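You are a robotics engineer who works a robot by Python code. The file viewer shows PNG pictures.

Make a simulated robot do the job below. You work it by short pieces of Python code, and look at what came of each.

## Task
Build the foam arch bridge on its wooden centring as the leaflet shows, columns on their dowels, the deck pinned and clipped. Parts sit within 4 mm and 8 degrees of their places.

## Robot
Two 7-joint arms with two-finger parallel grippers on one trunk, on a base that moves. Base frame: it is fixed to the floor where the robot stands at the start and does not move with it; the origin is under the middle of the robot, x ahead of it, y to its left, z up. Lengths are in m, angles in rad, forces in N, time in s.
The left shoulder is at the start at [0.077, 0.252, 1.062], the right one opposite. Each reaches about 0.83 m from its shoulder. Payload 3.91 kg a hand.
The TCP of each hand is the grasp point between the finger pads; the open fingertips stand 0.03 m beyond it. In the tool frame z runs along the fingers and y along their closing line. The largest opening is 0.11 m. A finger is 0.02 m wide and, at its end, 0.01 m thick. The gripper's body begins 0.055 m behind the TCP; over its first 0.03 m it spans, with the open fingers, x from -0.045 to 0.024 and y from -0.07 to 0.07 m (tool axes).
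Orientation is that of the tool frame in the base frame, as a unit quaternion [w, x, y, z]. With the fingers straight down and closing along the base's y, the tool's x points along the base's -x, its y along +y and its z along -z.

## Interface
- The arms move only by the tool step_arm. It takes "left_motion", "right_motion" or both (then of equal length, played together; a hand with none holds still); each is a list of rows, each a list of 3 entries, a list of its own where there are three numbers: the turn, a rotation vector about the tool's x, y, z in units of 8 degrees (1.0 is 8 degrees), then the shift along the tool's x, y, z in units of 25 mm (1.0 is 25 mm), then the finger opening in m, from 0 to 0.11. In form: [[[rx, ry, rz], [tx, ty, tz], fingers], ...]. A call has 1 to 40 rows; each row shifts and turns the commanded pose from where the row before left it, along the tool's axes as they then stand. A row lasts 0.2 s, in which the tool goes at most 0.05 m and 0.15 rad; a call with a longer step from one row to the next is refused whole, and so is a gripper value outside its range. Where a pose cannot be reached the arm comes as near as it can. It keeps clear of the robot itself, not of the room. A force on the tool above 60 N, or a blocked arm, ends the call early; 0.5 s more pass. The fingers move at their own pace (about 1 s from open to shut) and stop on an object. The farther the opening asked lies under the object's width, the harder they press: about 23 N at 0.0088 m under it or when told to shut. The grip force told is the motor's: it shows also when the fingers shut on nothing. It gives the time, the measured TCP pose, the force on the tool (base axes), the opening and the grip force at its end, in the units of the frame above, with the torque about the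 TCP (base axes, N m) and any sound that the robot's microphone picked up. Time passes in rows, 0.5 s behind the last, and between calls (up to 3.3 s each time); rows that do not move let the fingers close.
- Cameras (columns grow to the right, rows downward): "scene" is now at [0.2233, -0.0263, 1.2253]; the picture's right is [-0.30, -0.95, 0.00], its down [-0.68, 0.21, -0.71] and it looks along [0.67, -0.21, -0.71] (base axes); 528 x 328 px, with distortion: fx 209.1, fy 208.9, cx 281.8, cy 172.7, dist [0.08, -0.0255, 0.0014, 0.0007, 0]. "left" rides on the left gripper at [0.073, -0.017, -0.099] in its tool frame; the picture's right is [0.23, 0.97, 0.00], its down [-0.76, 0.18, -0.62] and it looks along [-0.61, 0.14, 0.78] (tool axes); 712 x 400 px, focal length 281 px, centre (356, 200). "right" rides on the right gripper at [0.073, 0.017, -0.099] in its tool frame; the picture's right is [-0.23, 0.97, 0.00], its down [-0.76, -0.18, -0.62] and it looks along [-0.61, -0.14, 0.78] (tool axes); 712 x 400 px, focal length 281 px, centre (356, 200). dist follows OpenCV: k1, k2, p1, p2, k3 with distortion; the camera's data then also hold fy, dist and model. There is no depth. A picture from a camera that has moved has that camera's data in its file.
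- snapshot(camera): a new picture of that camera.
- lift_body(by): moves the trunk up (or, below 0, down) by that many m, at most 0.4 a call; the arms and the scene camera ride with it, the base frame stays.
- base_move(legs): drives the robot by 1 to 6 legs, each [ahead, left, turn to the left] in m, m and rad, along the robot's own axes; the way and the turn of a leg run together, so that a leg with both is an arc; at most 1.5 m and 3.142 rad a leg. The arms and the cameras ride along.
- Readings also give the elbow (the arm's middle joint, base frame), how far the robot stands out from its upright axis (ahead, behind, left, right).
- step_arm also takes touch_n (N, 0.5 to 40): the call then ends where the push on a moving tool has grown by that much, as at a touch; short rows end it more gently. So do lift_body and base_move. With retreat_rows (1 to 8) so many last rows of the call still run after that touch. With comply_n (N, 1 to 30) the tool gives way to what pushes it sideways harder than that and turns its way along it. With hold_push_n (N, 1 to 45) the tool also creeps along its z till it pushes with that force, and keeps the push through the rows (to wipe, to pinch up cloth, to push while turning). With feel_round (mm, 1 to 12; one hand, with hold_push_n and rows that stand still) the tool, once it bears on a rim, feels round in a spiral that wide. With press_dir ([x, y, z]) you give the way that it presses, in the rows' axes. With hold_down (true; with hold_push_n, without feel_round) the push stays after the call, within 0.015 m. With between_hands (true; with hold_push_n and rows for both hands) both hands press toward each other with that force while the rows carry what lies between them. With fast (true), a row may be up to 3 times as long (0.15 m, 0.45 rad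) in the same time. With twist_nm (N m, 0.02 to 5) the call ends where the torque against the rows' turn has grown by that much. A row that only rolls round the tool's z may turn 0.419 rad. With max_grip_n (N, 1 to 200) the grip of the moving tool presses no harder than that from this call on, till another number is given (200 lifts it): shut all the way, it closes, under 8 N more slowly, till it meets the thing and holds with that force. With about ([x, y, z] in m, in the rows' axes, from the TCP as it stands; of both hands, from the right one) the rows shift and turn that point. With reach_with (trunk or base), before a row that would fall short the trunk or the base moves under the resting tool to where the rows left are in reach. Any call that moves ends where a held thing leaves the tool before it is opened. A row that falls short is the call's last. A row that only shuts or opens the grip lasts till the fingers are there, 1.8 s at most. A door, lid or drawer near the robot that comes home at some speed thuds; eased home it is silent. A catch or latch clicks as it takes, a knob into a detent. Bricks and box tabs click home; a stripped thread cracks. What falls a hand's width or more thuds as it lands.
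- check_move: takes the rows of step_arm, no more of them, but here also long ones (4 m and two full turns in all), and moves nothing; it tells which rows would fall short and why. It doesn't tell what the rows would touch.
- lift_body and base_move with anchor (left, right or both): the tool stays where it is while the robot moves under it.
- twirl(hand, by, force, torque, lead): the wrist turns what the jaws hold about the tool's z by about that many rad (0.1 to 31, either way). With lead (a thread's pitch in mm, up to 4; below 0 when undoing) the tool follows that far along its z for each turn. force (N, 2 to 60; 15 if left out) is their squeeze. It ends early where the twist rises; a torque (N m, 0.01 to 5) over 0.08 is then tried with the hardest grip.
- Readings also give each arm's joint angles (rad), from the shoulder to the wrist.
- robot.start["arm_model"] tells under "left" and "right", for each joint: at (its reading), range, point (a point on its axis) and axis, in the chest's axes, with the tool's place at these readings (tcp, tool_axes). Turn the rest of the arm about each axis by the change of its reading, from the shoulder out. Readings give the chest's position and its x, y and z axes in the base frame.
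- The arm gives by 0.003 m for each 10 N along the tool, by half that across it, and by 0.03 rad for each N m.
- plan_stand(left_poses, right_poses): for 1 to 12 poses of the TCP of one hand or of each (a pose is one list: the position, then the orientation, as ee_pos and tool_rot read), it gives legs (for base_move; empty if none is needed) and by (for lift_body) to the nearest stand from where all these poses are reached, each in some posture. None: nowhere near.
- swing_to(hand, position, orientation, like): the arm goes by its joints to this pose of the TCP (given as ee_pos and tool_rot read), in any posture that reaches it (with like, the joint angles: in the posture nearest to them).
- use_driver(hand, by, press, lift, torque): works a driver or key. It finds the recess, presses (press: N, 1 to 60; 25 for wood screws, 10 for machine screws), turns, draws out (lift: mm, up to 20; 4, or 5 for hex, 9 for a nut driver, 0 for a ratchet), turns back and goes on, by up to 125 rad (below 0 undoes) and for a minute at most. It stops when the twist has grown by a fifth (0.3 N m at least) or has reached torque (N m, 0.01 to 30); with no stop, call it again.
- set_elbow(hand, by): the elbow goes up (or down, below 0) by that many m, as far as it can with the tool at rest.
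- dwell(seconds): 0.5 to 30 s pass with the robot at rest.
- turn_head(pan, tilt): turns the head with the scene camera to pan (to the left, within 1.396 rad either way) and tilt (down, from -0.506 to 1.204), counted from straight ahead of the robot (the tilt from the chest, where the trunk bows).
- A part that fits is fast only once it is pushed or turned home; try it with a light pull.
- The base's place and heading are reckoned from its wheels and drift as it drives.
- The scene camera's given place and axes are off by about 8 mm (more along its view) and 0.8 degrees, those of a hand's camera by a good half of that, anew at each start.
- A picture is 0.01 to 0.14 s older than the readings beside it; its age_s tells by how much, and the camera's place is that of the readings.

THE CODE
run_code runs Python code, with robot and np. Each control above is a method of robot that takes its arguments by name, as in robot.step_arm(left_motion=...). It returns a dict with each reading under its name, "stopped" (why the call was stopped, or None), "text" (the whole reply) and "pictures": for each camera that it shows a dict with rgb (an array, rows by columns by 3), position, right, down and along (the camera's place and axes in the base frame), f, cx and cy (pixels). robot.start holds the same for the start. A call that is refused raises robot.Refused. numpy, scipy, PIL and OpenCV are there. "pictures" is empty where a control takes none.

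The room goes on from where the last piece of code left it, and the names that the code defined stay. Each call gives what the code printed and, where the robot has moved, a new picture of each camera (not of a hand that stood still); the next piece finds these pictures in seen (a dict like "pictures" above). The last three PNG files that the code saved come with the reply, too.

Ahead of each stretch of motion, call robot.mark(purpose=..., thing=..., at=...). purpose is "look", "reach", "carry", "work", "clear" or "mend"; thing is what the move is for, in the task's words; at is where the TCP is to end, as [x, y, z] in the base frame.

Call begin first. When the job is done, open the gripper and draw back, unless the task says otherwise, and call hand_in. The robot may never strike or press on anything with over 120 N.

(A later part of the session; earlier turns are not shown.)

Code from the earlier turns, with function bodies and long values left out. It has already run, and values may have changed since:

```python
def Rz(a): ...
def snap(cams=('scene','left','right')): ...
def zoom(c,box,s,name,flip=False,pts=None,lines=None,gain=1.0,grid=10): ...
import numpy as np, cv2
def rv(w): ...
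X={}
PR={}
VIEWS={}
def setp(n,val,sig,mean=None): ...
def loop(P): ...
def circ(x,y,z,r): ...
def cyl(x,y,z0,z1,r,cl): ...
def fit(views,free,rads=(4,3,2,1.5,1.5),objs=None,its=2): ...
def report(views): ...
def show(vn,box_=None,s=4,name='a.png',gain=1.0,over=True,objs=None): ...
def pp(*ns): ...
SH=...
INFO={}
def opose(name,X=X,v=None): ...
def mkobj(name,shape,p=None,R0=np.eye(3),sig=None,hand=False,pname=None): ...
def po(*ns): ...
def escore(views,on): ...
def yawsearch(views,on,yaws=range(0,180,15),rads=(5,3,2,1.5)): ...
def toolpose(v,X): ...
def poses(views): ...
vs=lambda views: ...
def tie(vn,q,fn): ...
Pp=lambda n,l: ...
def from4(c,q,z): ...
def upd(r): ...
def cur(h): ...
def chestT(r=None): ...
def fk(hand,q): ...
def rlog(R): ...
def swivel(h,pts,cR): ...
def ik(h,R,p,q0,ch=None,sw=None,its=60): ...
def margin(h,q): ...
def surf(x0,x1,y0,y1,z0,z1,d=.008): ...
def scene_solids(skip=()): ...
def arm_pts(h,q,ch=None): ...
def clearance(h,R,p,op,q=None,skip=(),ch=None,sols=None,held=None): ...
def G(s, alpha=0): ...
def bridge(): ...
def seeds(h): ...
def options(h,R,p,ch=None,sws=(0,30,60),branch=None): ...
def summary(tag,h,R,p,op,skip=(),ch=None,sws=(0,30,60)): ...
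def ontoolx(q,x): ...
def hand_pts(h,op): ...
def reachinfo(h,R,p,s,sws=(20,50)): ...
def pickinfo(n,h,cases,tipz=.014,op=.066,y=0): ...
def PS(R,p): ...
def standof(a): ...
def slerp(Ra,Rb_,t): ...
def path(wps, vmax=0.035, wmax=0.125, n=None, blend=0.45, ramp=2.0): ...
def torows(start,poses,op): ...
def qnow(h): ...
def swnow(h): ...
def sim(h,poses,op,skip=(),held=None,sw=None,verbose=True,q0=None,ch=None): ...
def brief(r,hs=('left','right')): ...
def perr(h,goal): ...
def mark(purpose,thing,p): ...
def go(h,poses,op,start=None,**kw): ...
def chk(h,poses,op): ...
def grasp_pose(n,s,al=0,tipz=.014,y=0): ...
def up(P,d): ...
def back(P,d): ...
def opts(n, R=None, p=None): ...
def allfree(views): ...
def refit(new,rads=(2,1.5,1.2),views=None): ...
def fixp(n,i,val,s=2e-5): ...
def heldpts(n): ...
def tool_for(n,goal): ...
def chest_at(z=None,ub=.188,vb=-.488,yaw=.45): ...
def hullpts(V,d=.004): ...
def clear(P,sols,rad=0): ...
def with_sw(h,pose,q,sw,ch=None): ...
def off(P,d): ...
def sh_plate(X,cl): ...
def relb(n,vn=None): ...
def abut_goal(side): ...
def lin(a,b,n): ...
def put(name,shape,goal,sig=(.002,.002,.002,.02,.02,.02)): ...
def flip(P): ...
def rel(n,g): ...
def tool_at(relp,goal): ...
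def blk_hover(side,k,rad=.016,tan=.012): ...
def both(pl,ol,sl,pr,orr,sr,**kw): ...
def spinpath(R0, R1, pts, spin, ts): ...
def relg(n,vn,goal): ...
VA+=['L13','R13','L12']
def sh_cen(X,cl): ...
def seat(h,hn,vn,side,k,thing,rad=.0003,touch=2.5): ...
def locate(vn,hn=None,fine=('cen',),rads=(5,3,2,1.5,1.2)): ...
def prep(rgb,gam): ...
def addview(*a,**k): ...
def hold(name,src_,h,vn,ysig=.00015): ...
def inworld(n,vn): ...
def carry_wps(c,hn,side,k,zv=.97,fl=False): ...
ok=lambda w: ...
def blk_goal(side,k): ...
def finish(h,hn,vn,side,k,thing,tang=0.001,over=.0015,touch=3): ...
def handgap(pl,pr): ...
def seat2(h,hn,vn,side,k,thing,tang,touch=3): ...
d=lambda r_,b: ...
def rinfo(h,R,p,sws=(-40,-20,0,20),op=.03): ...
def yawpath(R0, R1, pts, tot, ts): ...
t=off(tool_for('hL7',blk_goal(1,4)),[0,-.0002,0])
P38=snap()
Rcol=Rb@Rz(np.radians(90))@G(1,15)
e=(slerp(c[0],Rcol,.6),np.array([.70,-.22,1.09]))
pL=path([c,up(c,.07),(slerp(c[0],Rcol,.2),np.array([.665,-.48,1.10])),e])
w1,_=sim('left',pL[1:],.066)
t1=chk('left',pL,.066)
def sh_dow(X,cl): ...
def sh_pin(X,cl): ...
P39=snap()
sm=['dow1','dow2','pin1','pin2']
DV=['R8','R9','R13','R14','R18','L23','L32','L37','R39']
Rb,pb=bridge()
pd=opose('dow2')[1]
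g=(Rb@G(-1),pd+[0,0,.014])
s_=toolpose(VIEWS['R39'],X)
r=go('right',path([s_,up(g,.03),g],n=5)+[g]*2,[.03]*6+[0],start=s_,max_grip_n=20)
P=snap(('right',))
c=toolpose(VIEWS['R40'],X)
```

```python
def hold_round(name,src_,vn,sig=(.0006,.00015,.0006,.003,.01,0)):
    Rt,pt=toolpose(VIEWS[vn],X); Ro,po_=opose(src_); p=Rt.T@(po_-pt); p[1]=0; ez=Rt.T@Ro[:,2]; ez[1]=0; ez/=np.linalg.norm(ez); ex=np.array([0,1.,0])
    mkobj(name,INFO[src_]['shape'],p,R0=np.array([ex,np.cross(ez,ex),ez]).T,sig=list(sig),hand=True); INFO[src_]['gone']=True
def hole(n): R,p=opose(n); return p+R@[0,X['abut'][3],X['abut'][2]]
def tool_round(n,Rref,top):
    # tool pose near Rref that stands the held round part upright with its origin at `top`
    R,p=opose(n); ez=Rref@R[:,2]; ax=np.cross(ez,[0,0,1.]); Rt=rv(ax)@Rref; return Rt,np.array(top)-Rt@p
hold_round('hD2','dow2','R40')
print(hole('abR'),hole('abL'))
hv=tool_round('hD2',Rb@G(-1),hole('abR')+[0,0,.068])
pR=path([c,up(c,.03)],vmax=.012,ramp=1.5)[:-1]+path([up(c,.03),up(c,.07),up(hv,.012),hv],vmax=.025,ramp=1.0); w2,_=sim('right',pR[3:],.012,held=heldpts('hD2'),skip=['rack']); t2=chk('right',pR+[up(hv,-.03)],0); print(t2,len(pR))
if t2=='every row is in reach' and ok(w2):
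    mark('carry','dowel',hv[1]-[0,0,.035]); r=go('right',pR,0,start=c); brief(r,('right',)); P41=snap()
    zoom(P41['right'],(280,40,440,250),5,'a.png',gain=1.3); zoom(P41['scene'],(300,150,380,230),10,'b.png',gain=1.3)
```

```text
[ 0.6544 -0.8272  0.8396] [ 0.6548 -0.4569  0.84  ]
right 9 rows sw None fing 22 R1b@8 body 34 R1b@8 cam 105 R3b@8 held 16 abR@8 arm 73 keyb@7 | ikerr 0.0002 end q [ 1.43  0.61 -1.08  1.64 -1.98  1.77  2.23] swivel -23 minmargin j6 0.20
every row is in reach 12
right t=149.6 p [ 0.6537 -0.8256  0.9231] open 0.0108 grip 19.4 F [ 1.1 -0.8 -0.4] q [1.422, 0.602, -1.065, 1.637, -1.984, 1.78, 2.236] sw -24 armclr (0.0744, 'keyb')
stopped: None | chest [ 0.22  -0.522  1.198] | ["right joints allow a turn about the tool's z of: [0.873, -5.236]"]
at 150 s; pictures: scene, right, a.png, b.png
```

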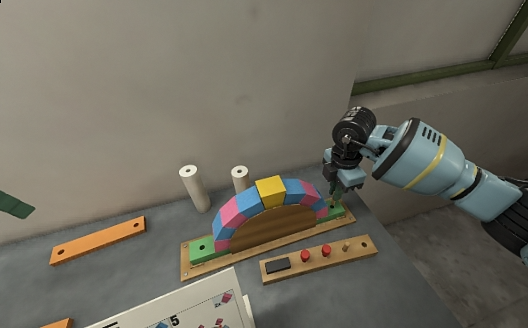

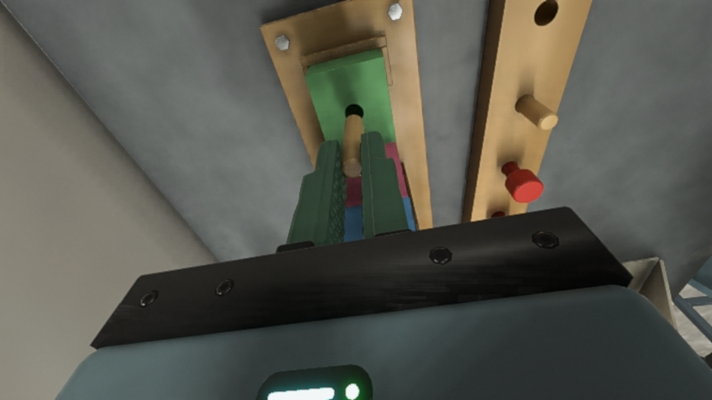

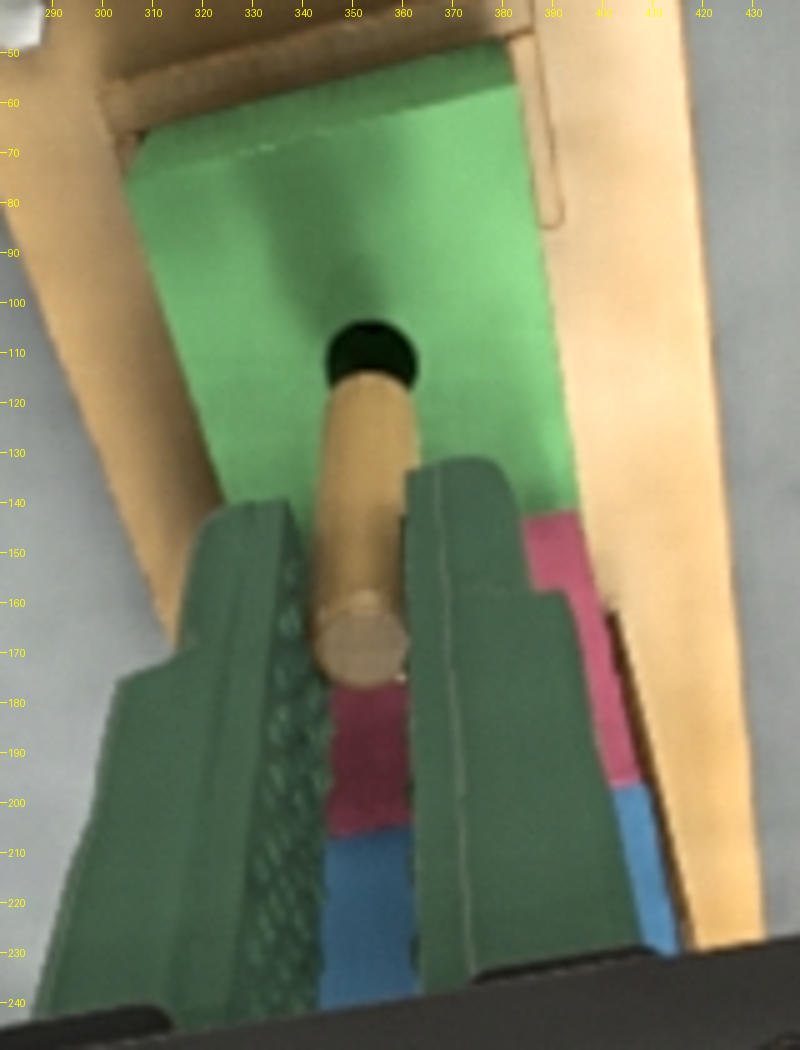

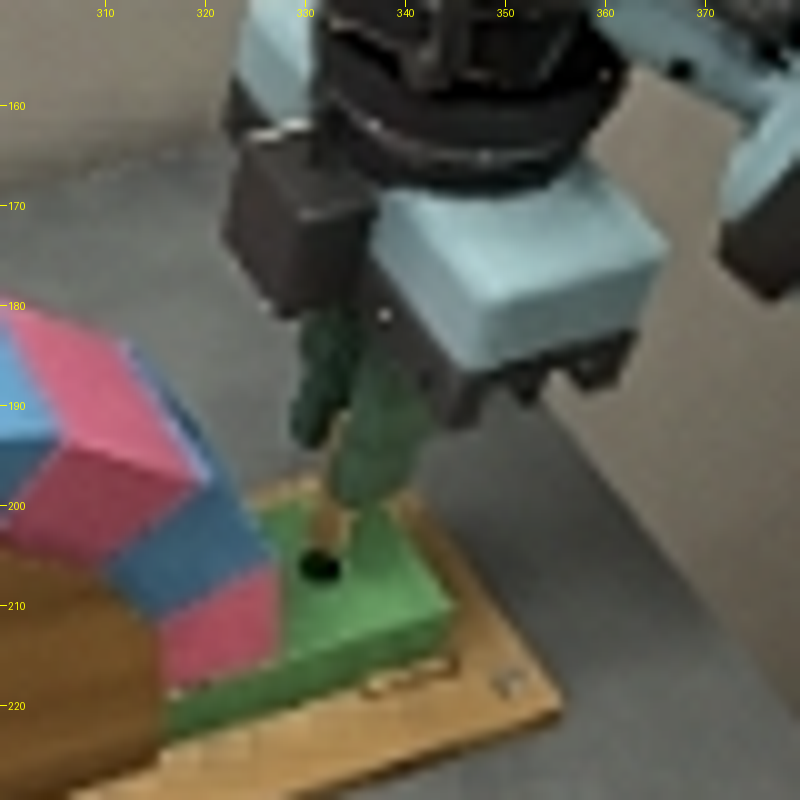

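```python
addview('R41','right',P41['right'],['hD2','rack','plate','abR','dow1','pin2'],.012,occ=['cen','R0b','R1b']); locate('R41',fine=('hD2','dow1','pin2'))
PR['dow'][1][1]=.01; PR['dow'][1][0]=PR['dow'][1][2]=1e-5; PR['dow'][0][:]=X['dow']; PR['p_hD2'][1][4]=.005
fit(['R41'],['dow','p_hD2'],rads=(5,3,2,1.5),objs=['hD2'])
fit(['R41','R40','R39','R35'],['p_abR','v_R41','v_R40','v_R39','v_R35'],rads=(2,1.5,1.2)); report(['R41']); pp('dow','p_hD2'); print(relb('abR'))
def tipinfo(n,vn,L,target):
    R,p=opose(n,X,VIEWS[vn]); tip=p+R@[0,0,-L]; print('tip-target mm',np.round(1000*(tip-target),1),'tilt deg',np.round(np.degrees(R[:2,2]),2)); return tip
tipinfo('hD2','R41',X['dow'][1],hole('abR'))
show('R41',(320,90,390,190),10,'a.png',gain=1.3)
```

```text
R41 rack:90/0.10 plate:101/0.30 abR:141/0.30 hD2:64/0.45 dow1:74/0.21 pin2:66/0.35 dv [-0.2 -0.2 -1.  -0.9 -1.3 -1. ]
R41 rack:90/0.10 plate:101/0.35 abR:140/0.27 hD2:74/0.25 dow1:74/0.21 pin2:65/0.32 dv [-0.1 -0.2 -0.9 -1.1 -1.4 -1.4]
dow [ 6.  55.1  1.1] +- [0. 1. 0.]
p_hD2 [ 0.1  0.  13.7 -0.1  0.4  0. ] +- [0.3 0.1 0.5 2.6 4.8 0. ]
(array([  -0.1, -165.7,   11.4]), array([ -0.11,  -0.03, 179.78]))
tip-target mm [ 0.3  0.8 13.8] tilt deg [-0.01 -0.09]
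at 150 s; pictures: a.png
```

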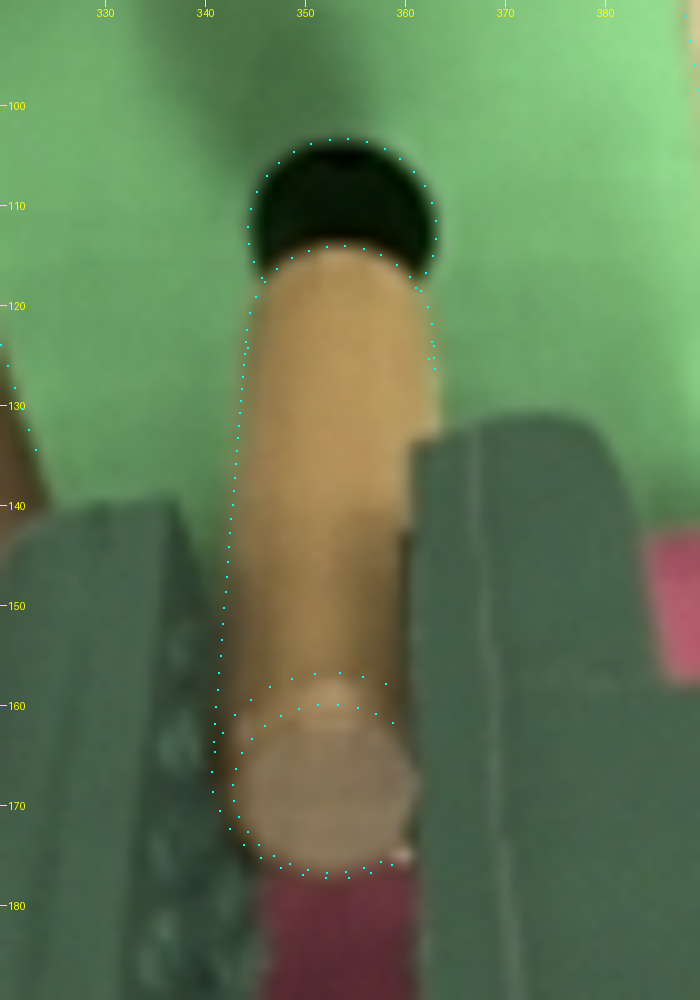

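```python
L=X['dow'][1]; c=toolpose(VIEWS['R41'],X); t=tool_round('hD2',c[0],hole('abR')+[0,0,L+.003]); mark('carry','dowel',t[1]-[0,0,.025])
r=go('right',path([c,t],n=3),0,start=c); brief(r,('right',))
P=snap(('right',)); addview('R42','right',P['right'],VIEWS['R41']['objs'],.012,occ=['cen','R0b','R1b']); locate('R42',fine=('hD2','dow1','pin2'))
tipinfo('hD2','R42',L,hole('abR')); show('R42',(320,90,390,190),8,'a.png',gain=1.3)
```

```text
right t=150.5 p [ 0.6545 -0.8276  0.9107] open 0.0108 grip 18.4 F [-0.6  0.2 -0.7] q [1.403, 0.606, -1.072, 1.63, -1.998, 1.756, 2.225] sw -24 armclr (0.0768, 'R1b')
stopped: None | chest [ 0.22  -0.522  1.198] | ["right joints allow a turn about the tool's z of: [0.873, -5.236]"]
R42 rack:78/0.09 plate:103/0.35 abR:129/0.34 hD2:78/0.44 dow1:86/0.23 pin2:53/0.38 dv [-0.1 -0.6  0.  -0.8 -1.  -2. ]
tip-target mm [-0.6 -0.5  1.8] tilt deg [ 0.01 -0.08]
at 151 s; pictures: scene, right, a.png
```

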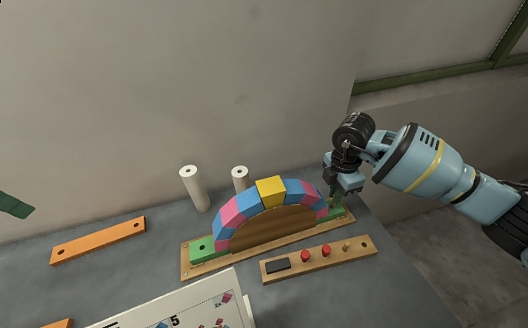

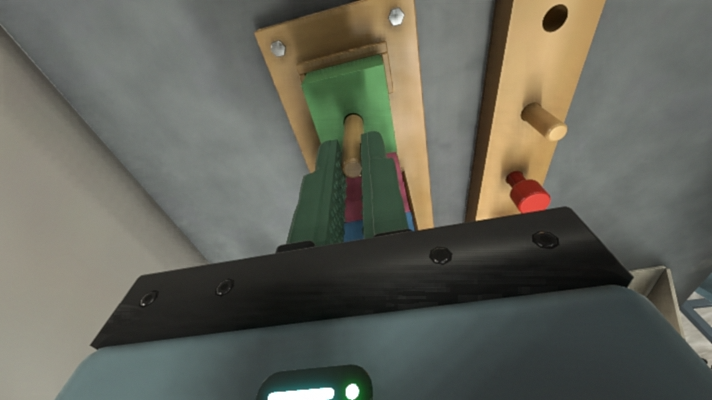

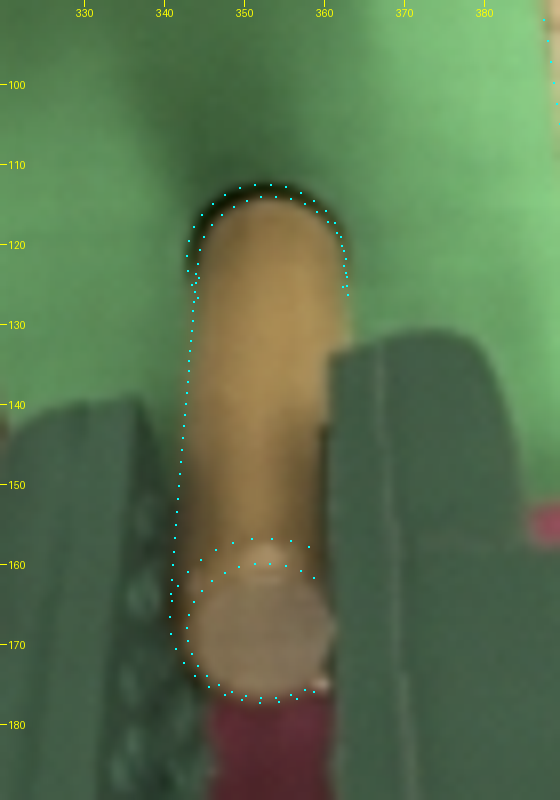

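```python
import inspect
print(cur('right'), cur('left'))
print(toolpose(VIEWS['R42'],X))
print(tipinfo('hD2','R42',0.055,hole('abR')))
print(hole('abR'),hole('abL'))
print(X['dow'],X['pin'],X['clip'],X['col'],X['plank'],X['abut'])
P=snap(['right','scene'])
from PIL import Image
Image.fromarray(P['right']['rgb']).resize((1424,800),Image.LANCZOS).save('r.png')
Image.fromarray(P['scene']['rgb']).resize((1584,984),Image.LANCZOS).save('s.png')
```

```text
(array([[-0.0017, -1.    , -0.0002],
       [-1.    ,  0.0017, -0.0028],
       [ 0.0028,  0.0002, -1.    ]]), array([ 0.6545, -0.8276,  0.9107])) (array([[-0.7932,  0.588 ,  0.1584],
       [ 0.5883,  0.8071, -0.05  ],
       [-0.1573,  0.0535, -0.9861]]), array([ 0.7012, -0.2193,  1.0955]))
(array([[ 0.0012, -1.    , -0.    ],
       [-1.    , -0.0012, -0.0012],
       [ 0.0012,  0.    , -1.    ]]), array([ 0.6538, -0.8278,  0.9108]))
tip-target mm [-0.6 -0.5  1.9] tilt deg [ 0.01 -0.08]
[ 0.6538 -0.8279  0.8421]
[ 0.6544 -0.8274  0.8402] [ 0.6548 -0.4569  0.84  ]
[0.006  0.0551 0.0011] [0.0108 0.0155 0.0059 0.035 ] [0.0115 0.0296 0.0125] [0.022  0.1644 0.0058] [ 0.025   0.102   0.0151  0.0825 -0.0825  0.0065] [0.025  0.0498 0.0296 0.0196 0.0064]
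at 151 s; pictures: r.png, s.png
```

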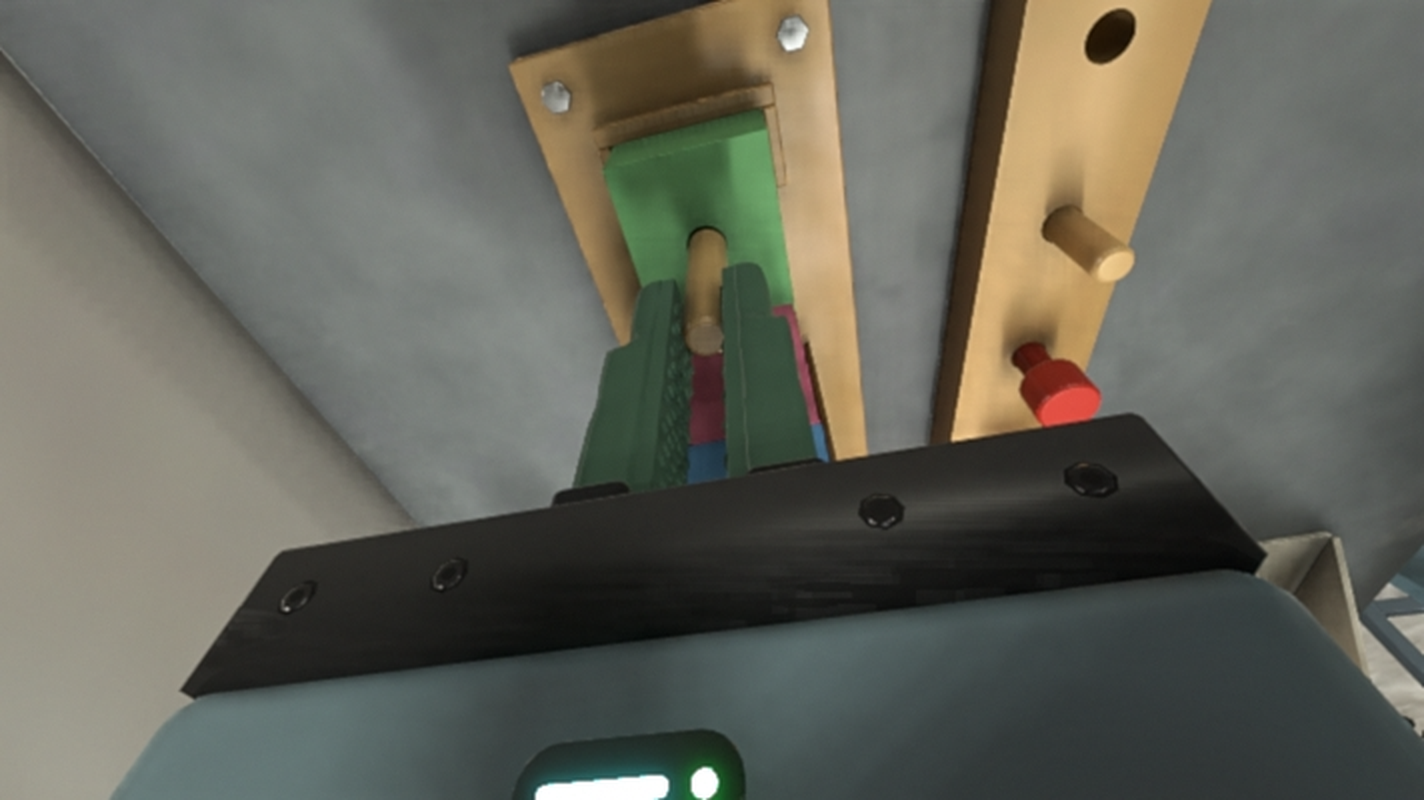

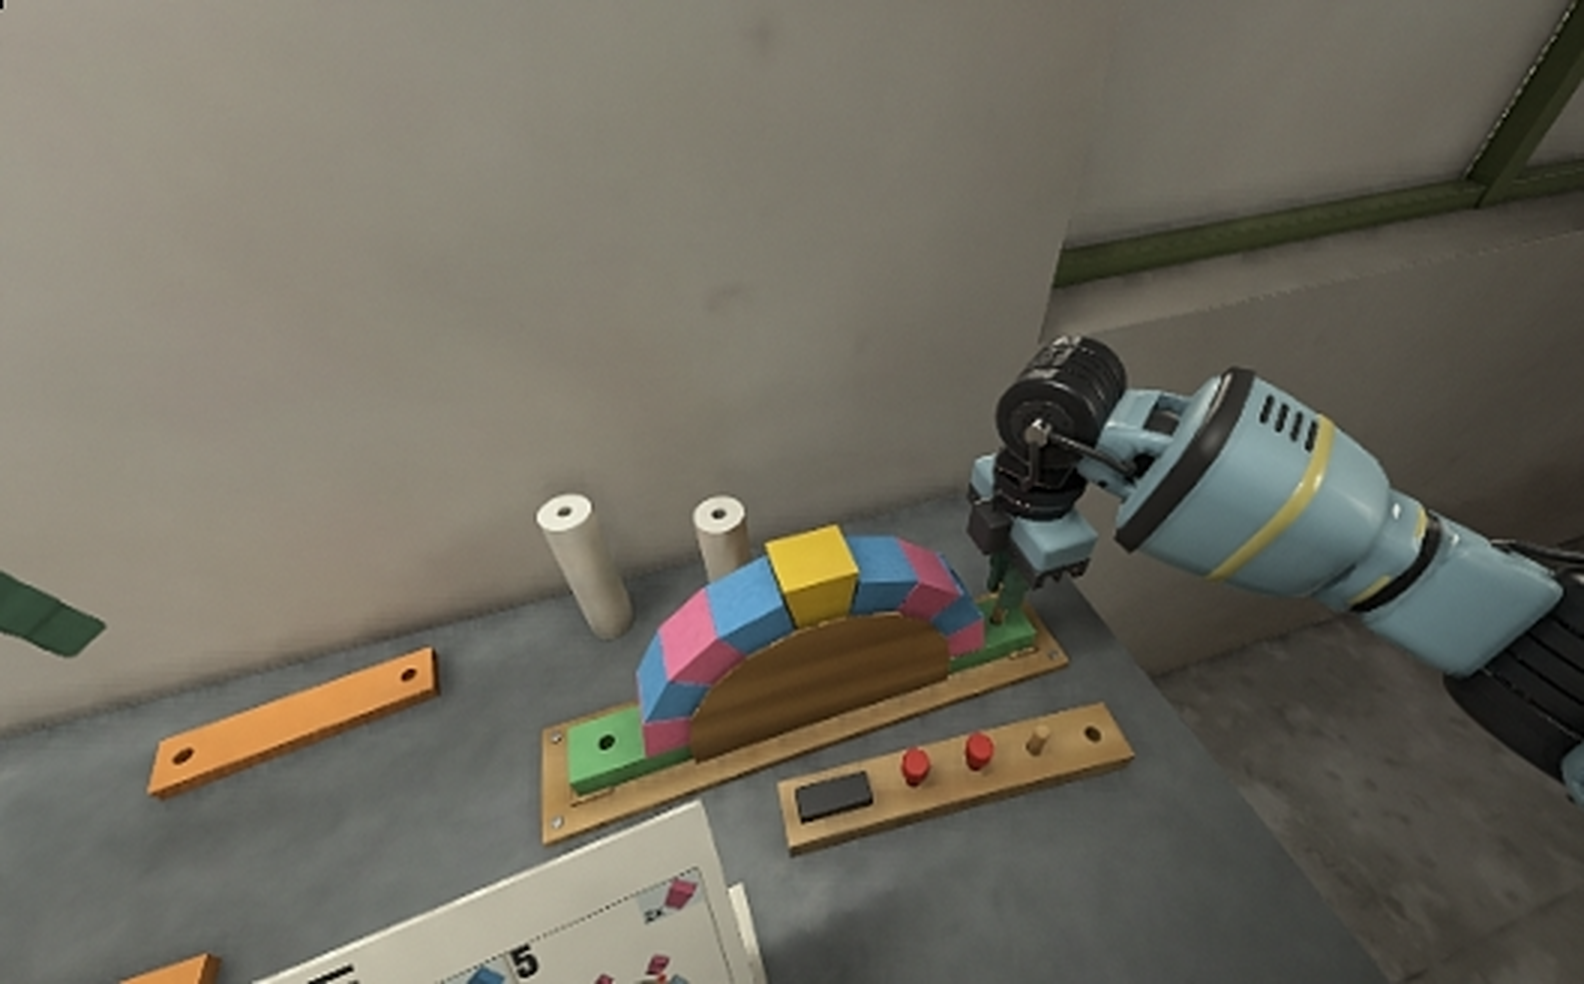

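```python
c=toolpose(VIEWS['R42'],X); tip=tipinfo('hD2','R42',0.0551,hole('abR')); d=hole('abR')-tip
a=off(c,[d[0],d[1],-0.0008]); b=off(c,[d[0],d[1],-0.005]); e=off(c,[d[0],d[1],d[2]-0.030])
mark('work','dowel into the right abutment',e[1])
r=go('right',[a]+lin(a,b,2)+lin(b,e,6),0,start=c,touch_n=6); brief(r,('right',))
print('depth mm',1000*(0.9107-cur('right')[1][2]+d[2]))
print(r['text'])
```

```text
tip-target mm [-0.6 -0.5  1.8] tilt deg [ 0.01 -0.08]
right t=152.6 p [ 0.6548 -0.8251  0.88  ] open 0.0108 grip 19.4 F [-0.6  0.9  3.1] q [1.377, 0.6, -1.117, 1.595, -2.025, 1.686, 2.215] sw -22 armclr (0.06, 'R1b')
stopped: None | chest [ 0.22  -0.521  1.198] | ["right joints allow a turn about the tool's z of: [1.047, -5.236]"]
depth mm 28.902461483374275
t: 152.6
left_ee_pos: [0.7281, -0.0974, 1.0956]
left_tool_rot: [0.083, 0.229, 0.97, 0.008]
left_ft_force: [-0.2, 0.4, -0.2]
left_moment: [0.01, 0.01, 0.01]
left_opening: 0.0655
left_grip_force: 0.2
left_joint angles: [1.869, 1.325, -1.206, 2.012, 1.59, -1.709, 0.265]
left_elbow: [0.4605, 0.0824, 1.1941]
right_ee_pos: [0.7851, -0.7023, 0.88]
right_tool_rot: [0.001, 0.764, -0.645, 0.001]
right_ft_force: [-0.7, 0.8, 3.1]
right_moment: [0.01, 0.07, 0.0]
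right_opening: 0.0108
right_grip_force: 19.4
right_joint angles: [1.377, 0.6, -1.117, 1.595, -2.025, 1.686, 2.215]
right_elbow: [0.5585, -0.9049, 1.0487]
right joints allow a turn about the tool's z of: [1.047, -5.236]
trunk travel left (down, up): [-0.449, 0.065]
robot x, y, heading: [0.2781, -0.4765, -0.051]
stands out: [0.58, 0.28, 0.639, 0.496]
chest position: [0.3047, -0.4767, 1.1976]
chest axes: [[0.9333, -0.0473, -0.3559], [0.0506, 0.9987, 0.0], [0.3554, -0.018, 0.9345]]
head pan, tilt: [-0.122, 0.799]
at 153 s; pictures: scene, right
```

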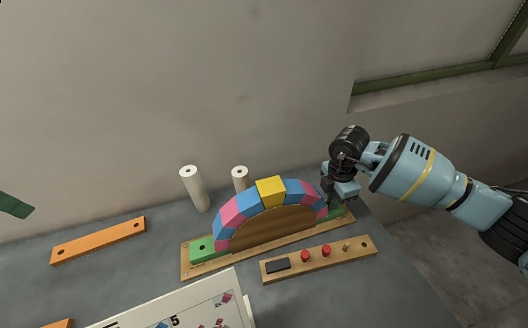

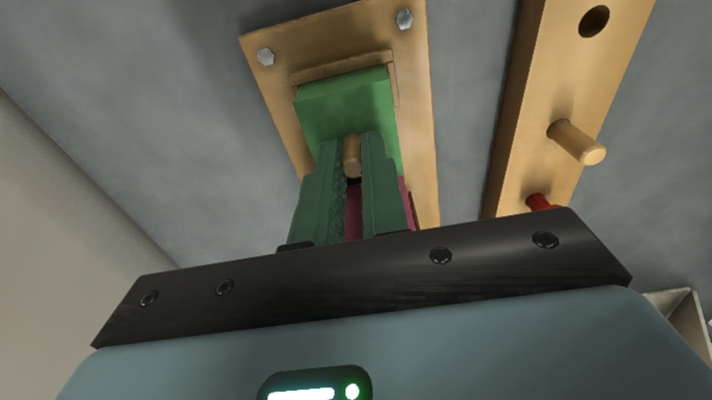

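```python
print(VIEWS['R42']['objs'])
P43=snap(['right','scene'])
addview('R43','right',P43['right'],VIEWS['R42']['objs'],0.0108)
import copy
print(X['p_abR'],X['p_hD2'])
co=[o for o in VIEWS['R43']['objs'] if o not in ('abR','hD2','cen')]
fit(['R43'],['v_R43'],rads=(5,3,2,1.5,1.2),objs=co); report(['R43']); print(X['v_R43'])
show('R43',(220,0,480,240),5,'a.png',1.3,VIEWS['R43']['objs'])
zoom(P43['right'],(220,0,480,240),5,'b.png',1.3)
tipinfo('hD2','R43',0.0551,hole('abR'))
```

```text
['hD2', 'rack', 'plate', 'abR', 'dow1', 'pin2']
[ 0.6545 -0.8078  0.0114  0.0004 -0.0013 -0.0024] [ 0.0001  0.      0.0137 -0.0001  0.0004  0.    ]
R43 rack:66/0.13 plate:98/0.29 dow1:94/0.18 pin2:6/0.51 dv [-0.4  0.3  0.1  0.  -0.7 -1.1]
[-0.0004  0.0003  0.0001  0.     -0.0007 -0.0011]
tip-target mm [  0.1   1.2 -29.6] tilt deg [-0.   -0.02]
at 153 s; pictures: a.png, b.png
```

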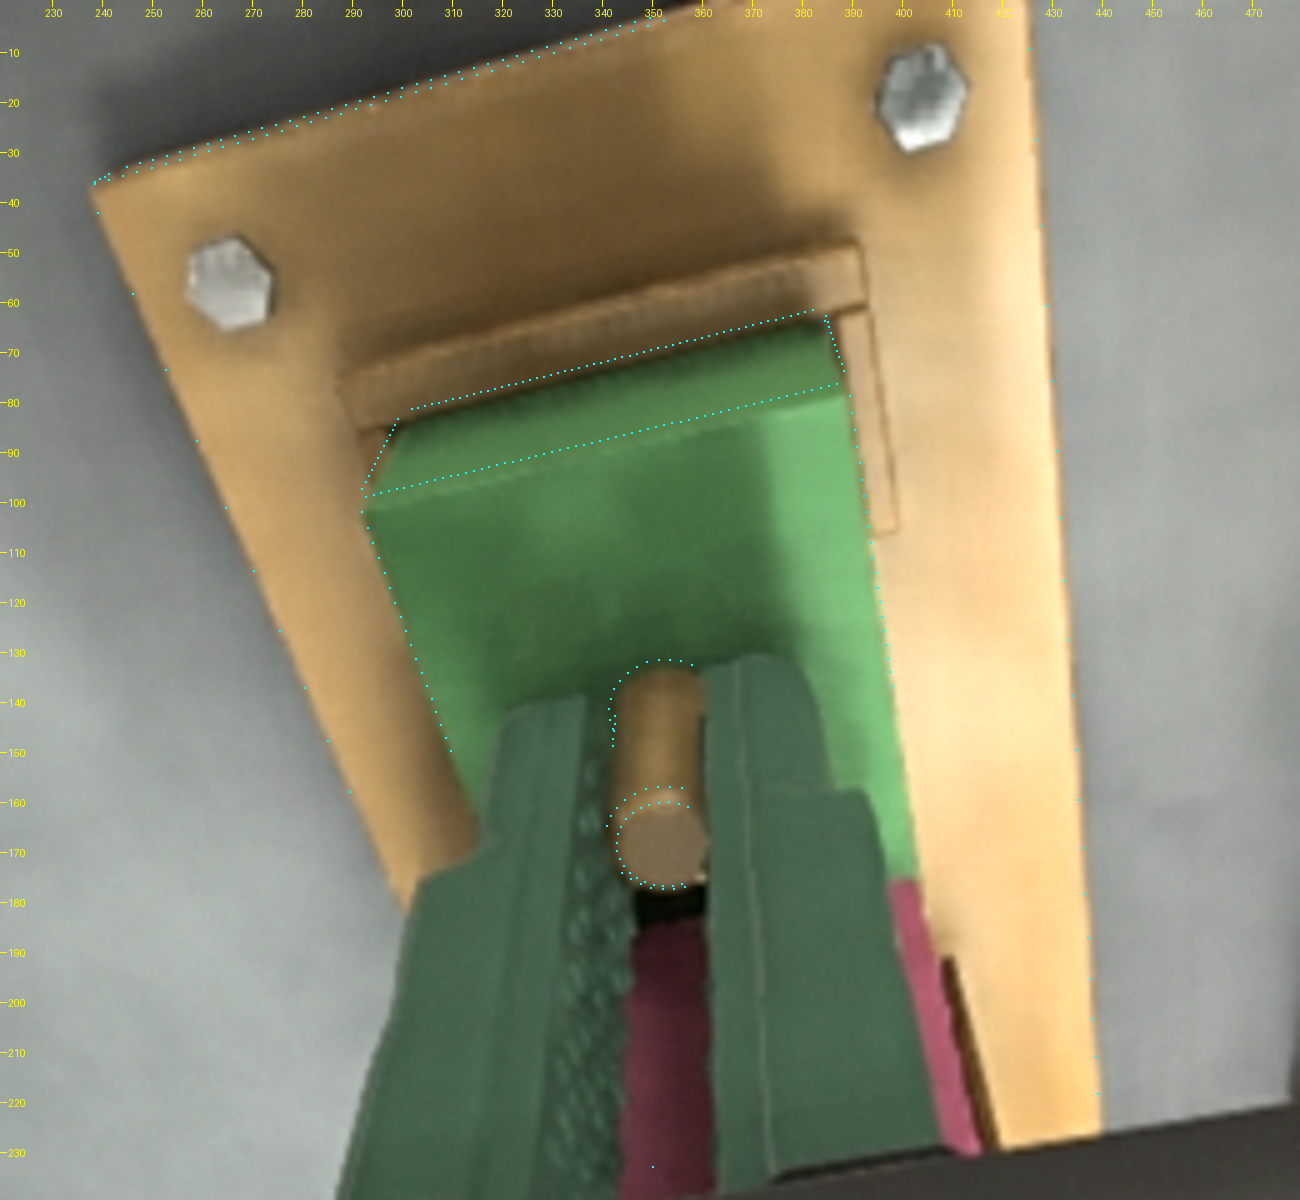

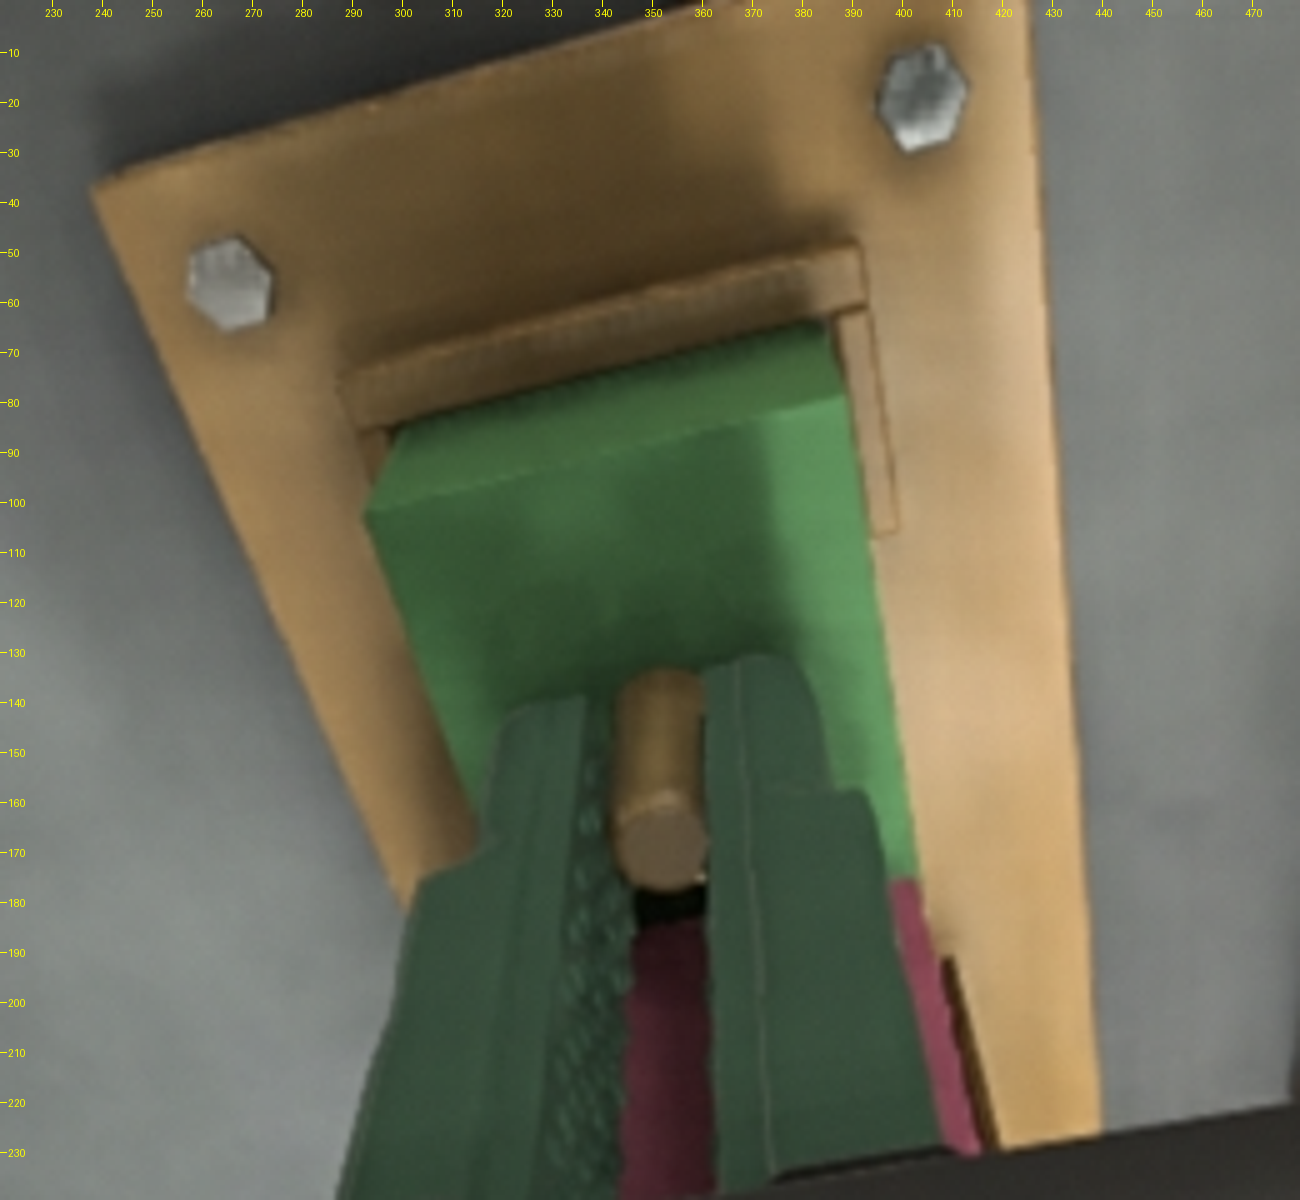

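```python
old_abR=X['p_abR'].copy()
VIEWS['R43']['objs']=['hD2','rack','plate','abR','dow1','pin2','kerb']
fit(['R43'],['v_R43','p_abR'],rads=(3,2,1.5,1.2),objs=['rack','plate','dow1','abR','kerb']); report(['R43']); print(X['v_R43'],X['p_abR']-old_abR)
show('R43',(220,0,480,240),5,'a.png',1.3,VIEWS['R43']['objs'])
tipinfo('hD2','R43',0.0551,hole('abR'))
print(hole('abR'), relb('abR'))
show('R42',(220,0,480,240),5,'b.png',1.3,VIEWS['R43']['objs'])
```

```text
R43 rack:67/0.24 plate:104/0.47 dow1:95/0.22 pin2:6/0.67 abR:120/0.48 kerb:192/0.43 dv [-0.8  0.8 -0.2  1.1 -0.6 -2.2]
[-0.0008  0.0008 -0.0002  0.0011 -0.0006 -0.0022] [-0.0002  0.0013 -0.0003 -0.0012  0.0013 -0.0038]
tip-target mm [  0.1   0.4 -29.7] tilt deg [-0.06 -0.02]
[ 0.6542 -0.8261  0.84  ] (array([  -0.3, -164.4,   11.2]), array([  0.  ,   0.07, 179.56]))
at 153 s; pictures: a.png, b.png
```

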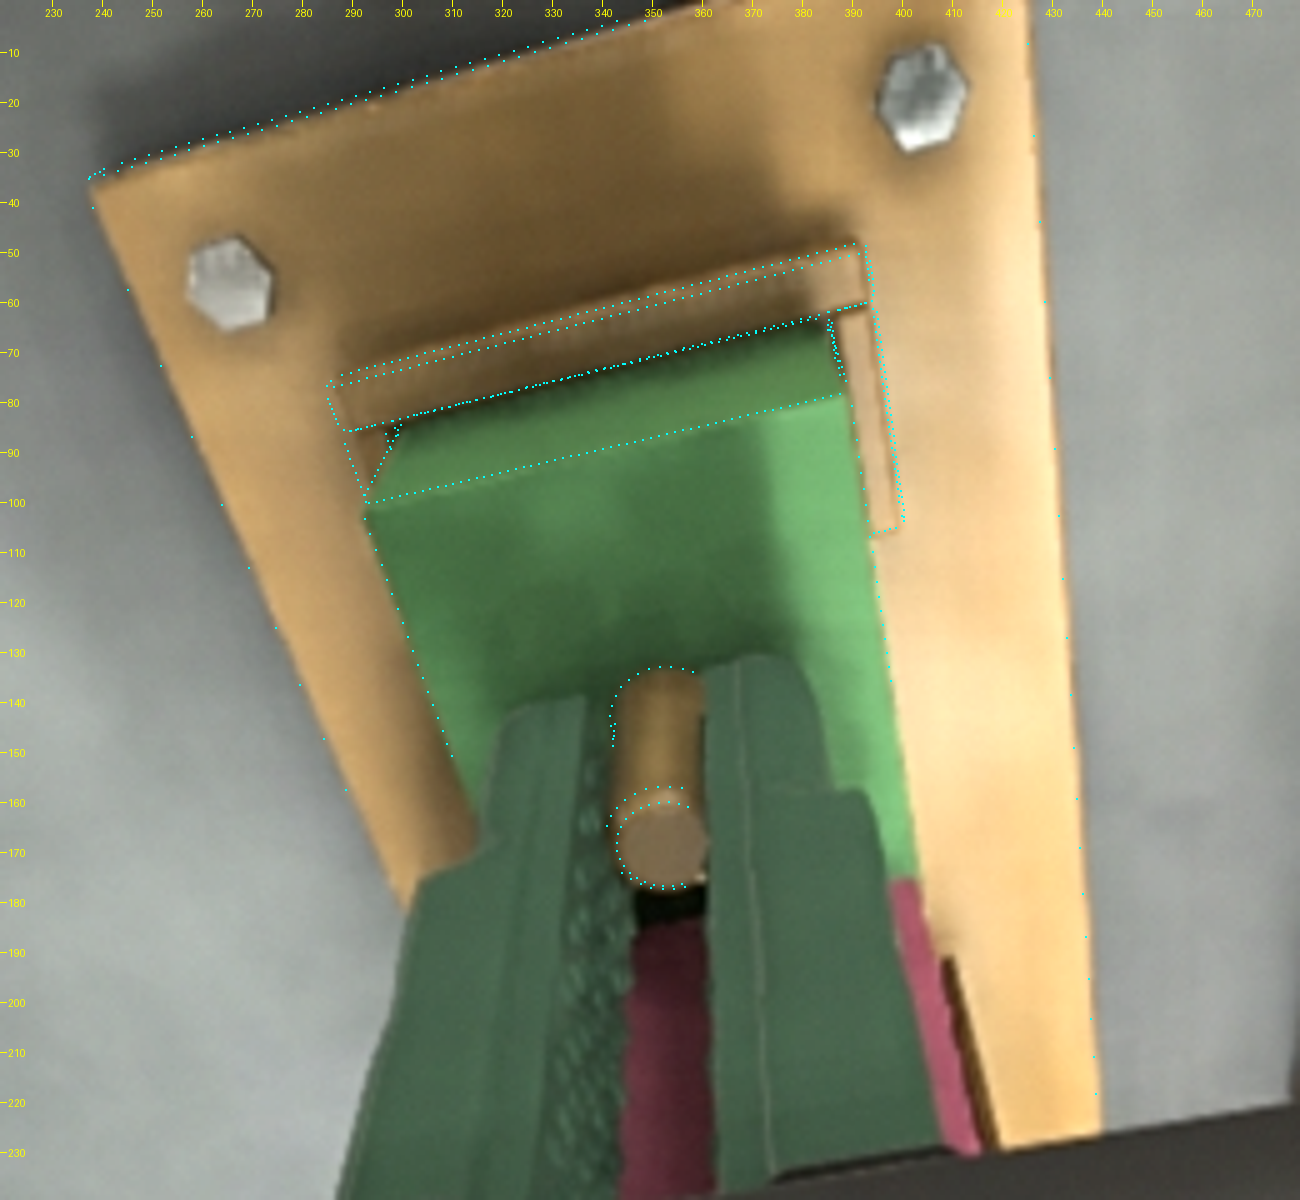

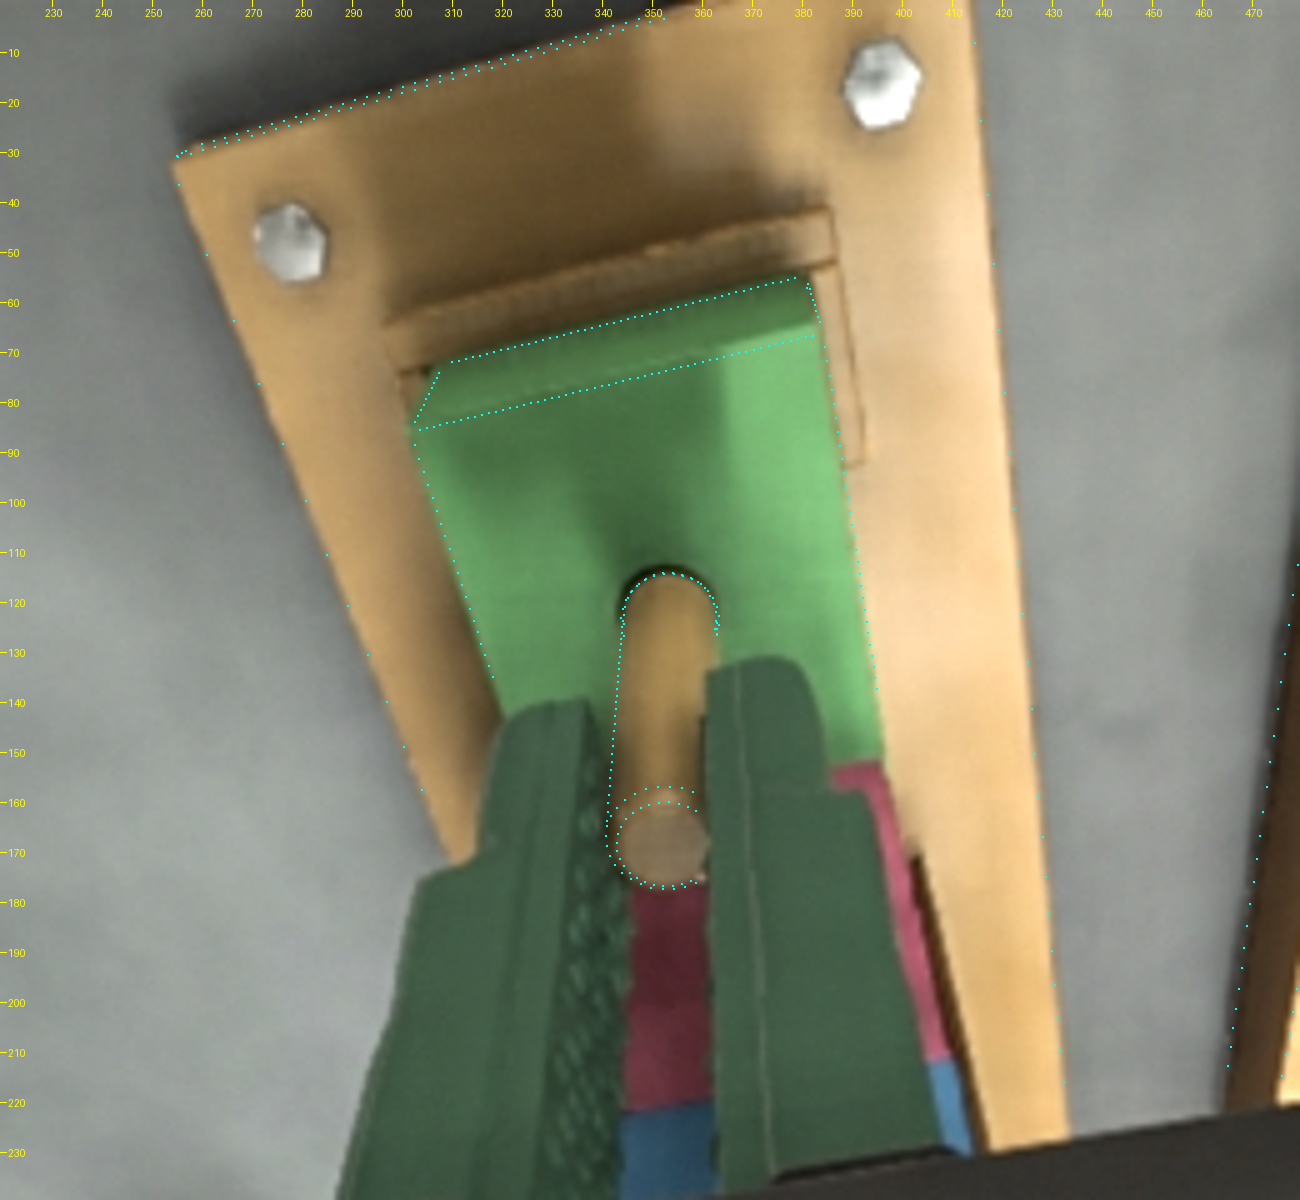

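```python
c=cur('right'); e=off(c,[0,-0.0007,-0.002])
mark('work','dowel into the right abutment',e[1])
r=go('right',lin(c,e,1)+[e,e],0); brief(r,('right',))
print((cur('right')[1]-c[1])*1000)
```

```text
right t=153.3 p [ 0.6547 -0.8253  0.88  ] open 0.0108 grip 19.2 F [-0.   0.3  6.6] q [1.375, 0.602, -1.115, 1.595, -2.026, 1.682, 2.213] sw -22 armclr (0.0597, 'R1b')
stopped: None | chest [ 0.219 -0.52   1.198] | ["right joints allow a turn about the tool's z of: [1.047, -5.236]"]
[-0.1324 -0.1802  0.    ]
at 153 s; pictures: scene
```

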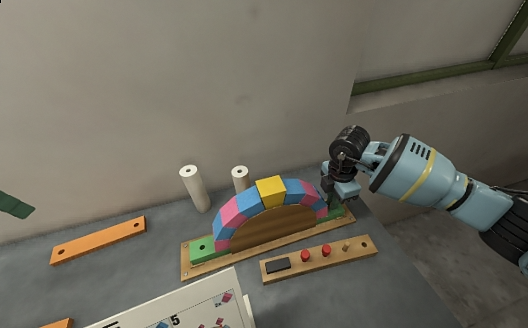

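```python
Rb,pb=bridge()
Rd,pd_=opose('hD2',X,VIEWS['R43']); print(pd_)
put('dowR','dow',(np.eye(3),pd_),sig=(.001,.001,.001,.01,.01,0))
print(opose('dowR'), opose('dow1'))
c=cur('right')
Rg=Rb@Rz(np.pi/2)@G(-1); print(Rg, Rb@G(-1), Rb@G(1))
top=opose('dow1')[1]
gp=(Rg,top+[0,0,0.0137])
hv=up(gp,0.045)
wps=[c,up(c,0.045),(slerp(c[0],Rg,.55),np.array([0.59,-0.822,0.945])),hv]
p1=path(wps,wmax=.14)
w,q1=sim('right',p1,0.03,skip=('dowR',))
w,q2=sim('right',lin(hv,gp,3),0.03,skip=('dow1',),q0=q1)
# carry
hl=hole('abL'); Rl=Rb@G(1); tl=(Rl,hl+[0,0,0.0551+0.0137+0.012])
for sw in (None,0,10,20,30):
    wps=[gp,up(gp,.06),(slerp(Rg,Rl,.3),np.array([0.56,-0.70,1.06])),(slerp(Rg,Rl,.8),np.array([0.62,-0.49,1.06])),up(tl,.05),tl]
    p2=path(wps,wmax=.14)
    qq=q2 if sw is None else with_sw('right',gp,q2,sw)[0]
    sim('right',p2+lin(tl,up(tl,-.042),3),0.011,skip=('dow1',),q0=qq,sw=sw)
```

```text
[ 0.6542 -0.8257  0.8654]
(array([[1., 0., 0.],
       [0., 1., 0.],
       [0., 0., 1.]]), array([ 0.6542, -0.8257,  0.8654])) (array([[1., 0., 0.],
       [0., 1., 0.],
       [0., 0., 1.]]), array([ 0.5345, -0.8002,  0.8572]))
[[ 1.      0.0011  0.    ]
 [ 0.0011 -1.      0.    ]
 [ 0.      0.     -1.    ]] [[ 0.0011 -1.      0.    ]
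 [-1.     -0.0011  0.    ]
 [ 0.      0.     -1.    ]] [[-0.0011  1.      0.    ]
 [ 1.      0.0011  0.    ]
 [ 0.      0.     -1.    ]]
right 15 rows sw None fing 13 R0b@6 body 14 R2b@0 cam 54 R3b@14 arm 49 keyb@14 | ikerr 0.0002 end q [ 1.41  0.84 -1.23  2.13 -1.9   1.7   0.99] swivel -14 minmargin j6 0.24
right 3 rows sw None fing 12 pin2@2 body 54 R3b@0 cam 38 R2b@2 arm 35 R1b@2 | ikerr 0.0000 end q [ 1.34  0.83 -1.28  2.08 -1.99  1.62  0.96] swivel -13 minmargin j6 0.34
right 22 rows sw None fing 8 abL@21 body 14 L1b@21 cam 43 R1b@0 arm 11 L2b@21 | ikerr 0.0001 end q [ 1.61 -0.27 -1.53  1.08 -1.91  1.53 -0.45] swivel -15 minmargin j6 0.07
right 22 rows sw 0 fing 8 abL@21 body 14 L1b@21 cam 43 R1b@0 arm 19 keyb@21 | ikerr 0.0001 end q [ 1.74 -0.27 -1.73  1.08 -1.68  1.39 -0.41] swivel 0 minmargin j2 0.13
right 22 rows sw 10 fing 8 abL@21 body 14 L1b@21 cam 43 R1b@0 arm 24 keyb@21 | ikerr 0.0001 end q [ 1.83 -0.29 -1.86  1.08 -1.54  1.3  -0.41] swivel 10 minmargin j2 0.11
right 22 rows sw 20 fing 8 abL@21 body 14 L1b@21 cam 43 R1b@0 arm 29 keyb@21 | ikerr 0.0001 end q [ 1.92 -0.32 -1.98  1.08 -1.39  1.21 -0.42] swivel 20 minmargin j2 0.08
right 22 rows sw 30 fing 8 abL@21 body 14 L1b@21 cam 43 R1b@0 arm 34 keyb@21 | ikerr 0.0001 end q [ 2.   -0.36 -2.11  1.08 -1.23  1.12 -0.45] swivel 30 minmargin j2 0.04
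at 153 s; pictures: none, as the robot has not moved
```

```python
c=cur('right')
mark('clear','dowel in the right abutment',up(c,.045)[1])
r=go('right',[c],0.03)
c=cur('right')
wps=[c,up(c,0.05),(slerp(c[0],Rg,.55),np.array([0.59,-0.822,0.945])),up(gp,0.035)]
p1=path(wps,wmax=.14)
mark('reach','dowel',gp[1])
r=go('right',p1,0.03); brief(r,('right',)); perr('right',wps[-1])
P44=snap(['right','scene'])
addview('R44','right',P44['right'],['rack','plate','dow1','pin2','pin1'],0.03)
fit(['R44'],['v_R44'],rads=(5,3,2,1.5,1.2)); report(['R44'])
show('R44',(100,0,612,300),3,'a.png',1.2,['rack','plate','dow1','pin2','pin1','dowR','abR','R0b','R1b','R2b'])
```

```text
right t=157.8 p [ 0.535  -0.8012  0.9063] open 0.0298 grip 0.1 F [-1.1  0.5  0.1] q [1.377, 0.84, -1.223, 2.121, -1.923, 1.686, 0.967] sw -15 armclr (0.0507, 'R1b')
stopped: None | chest [ 0.219 -0.52   1.197] | ["right joints allow a turn about the tool's z of: [2.094, -4.014]"]
right err mm [ 0.5 -1.   0.4] deg [-0.01 -0.11  0.51]
R44 rack:209/0.13 plate:48/0.60 dow1:71/0.35 pin2:56/0.29 pin1:67/0.28 dv [-0.7 -0.7 -0.  -3.  -2.4 -2.6]
at 158 s; pictures: scene, right, a.png
```

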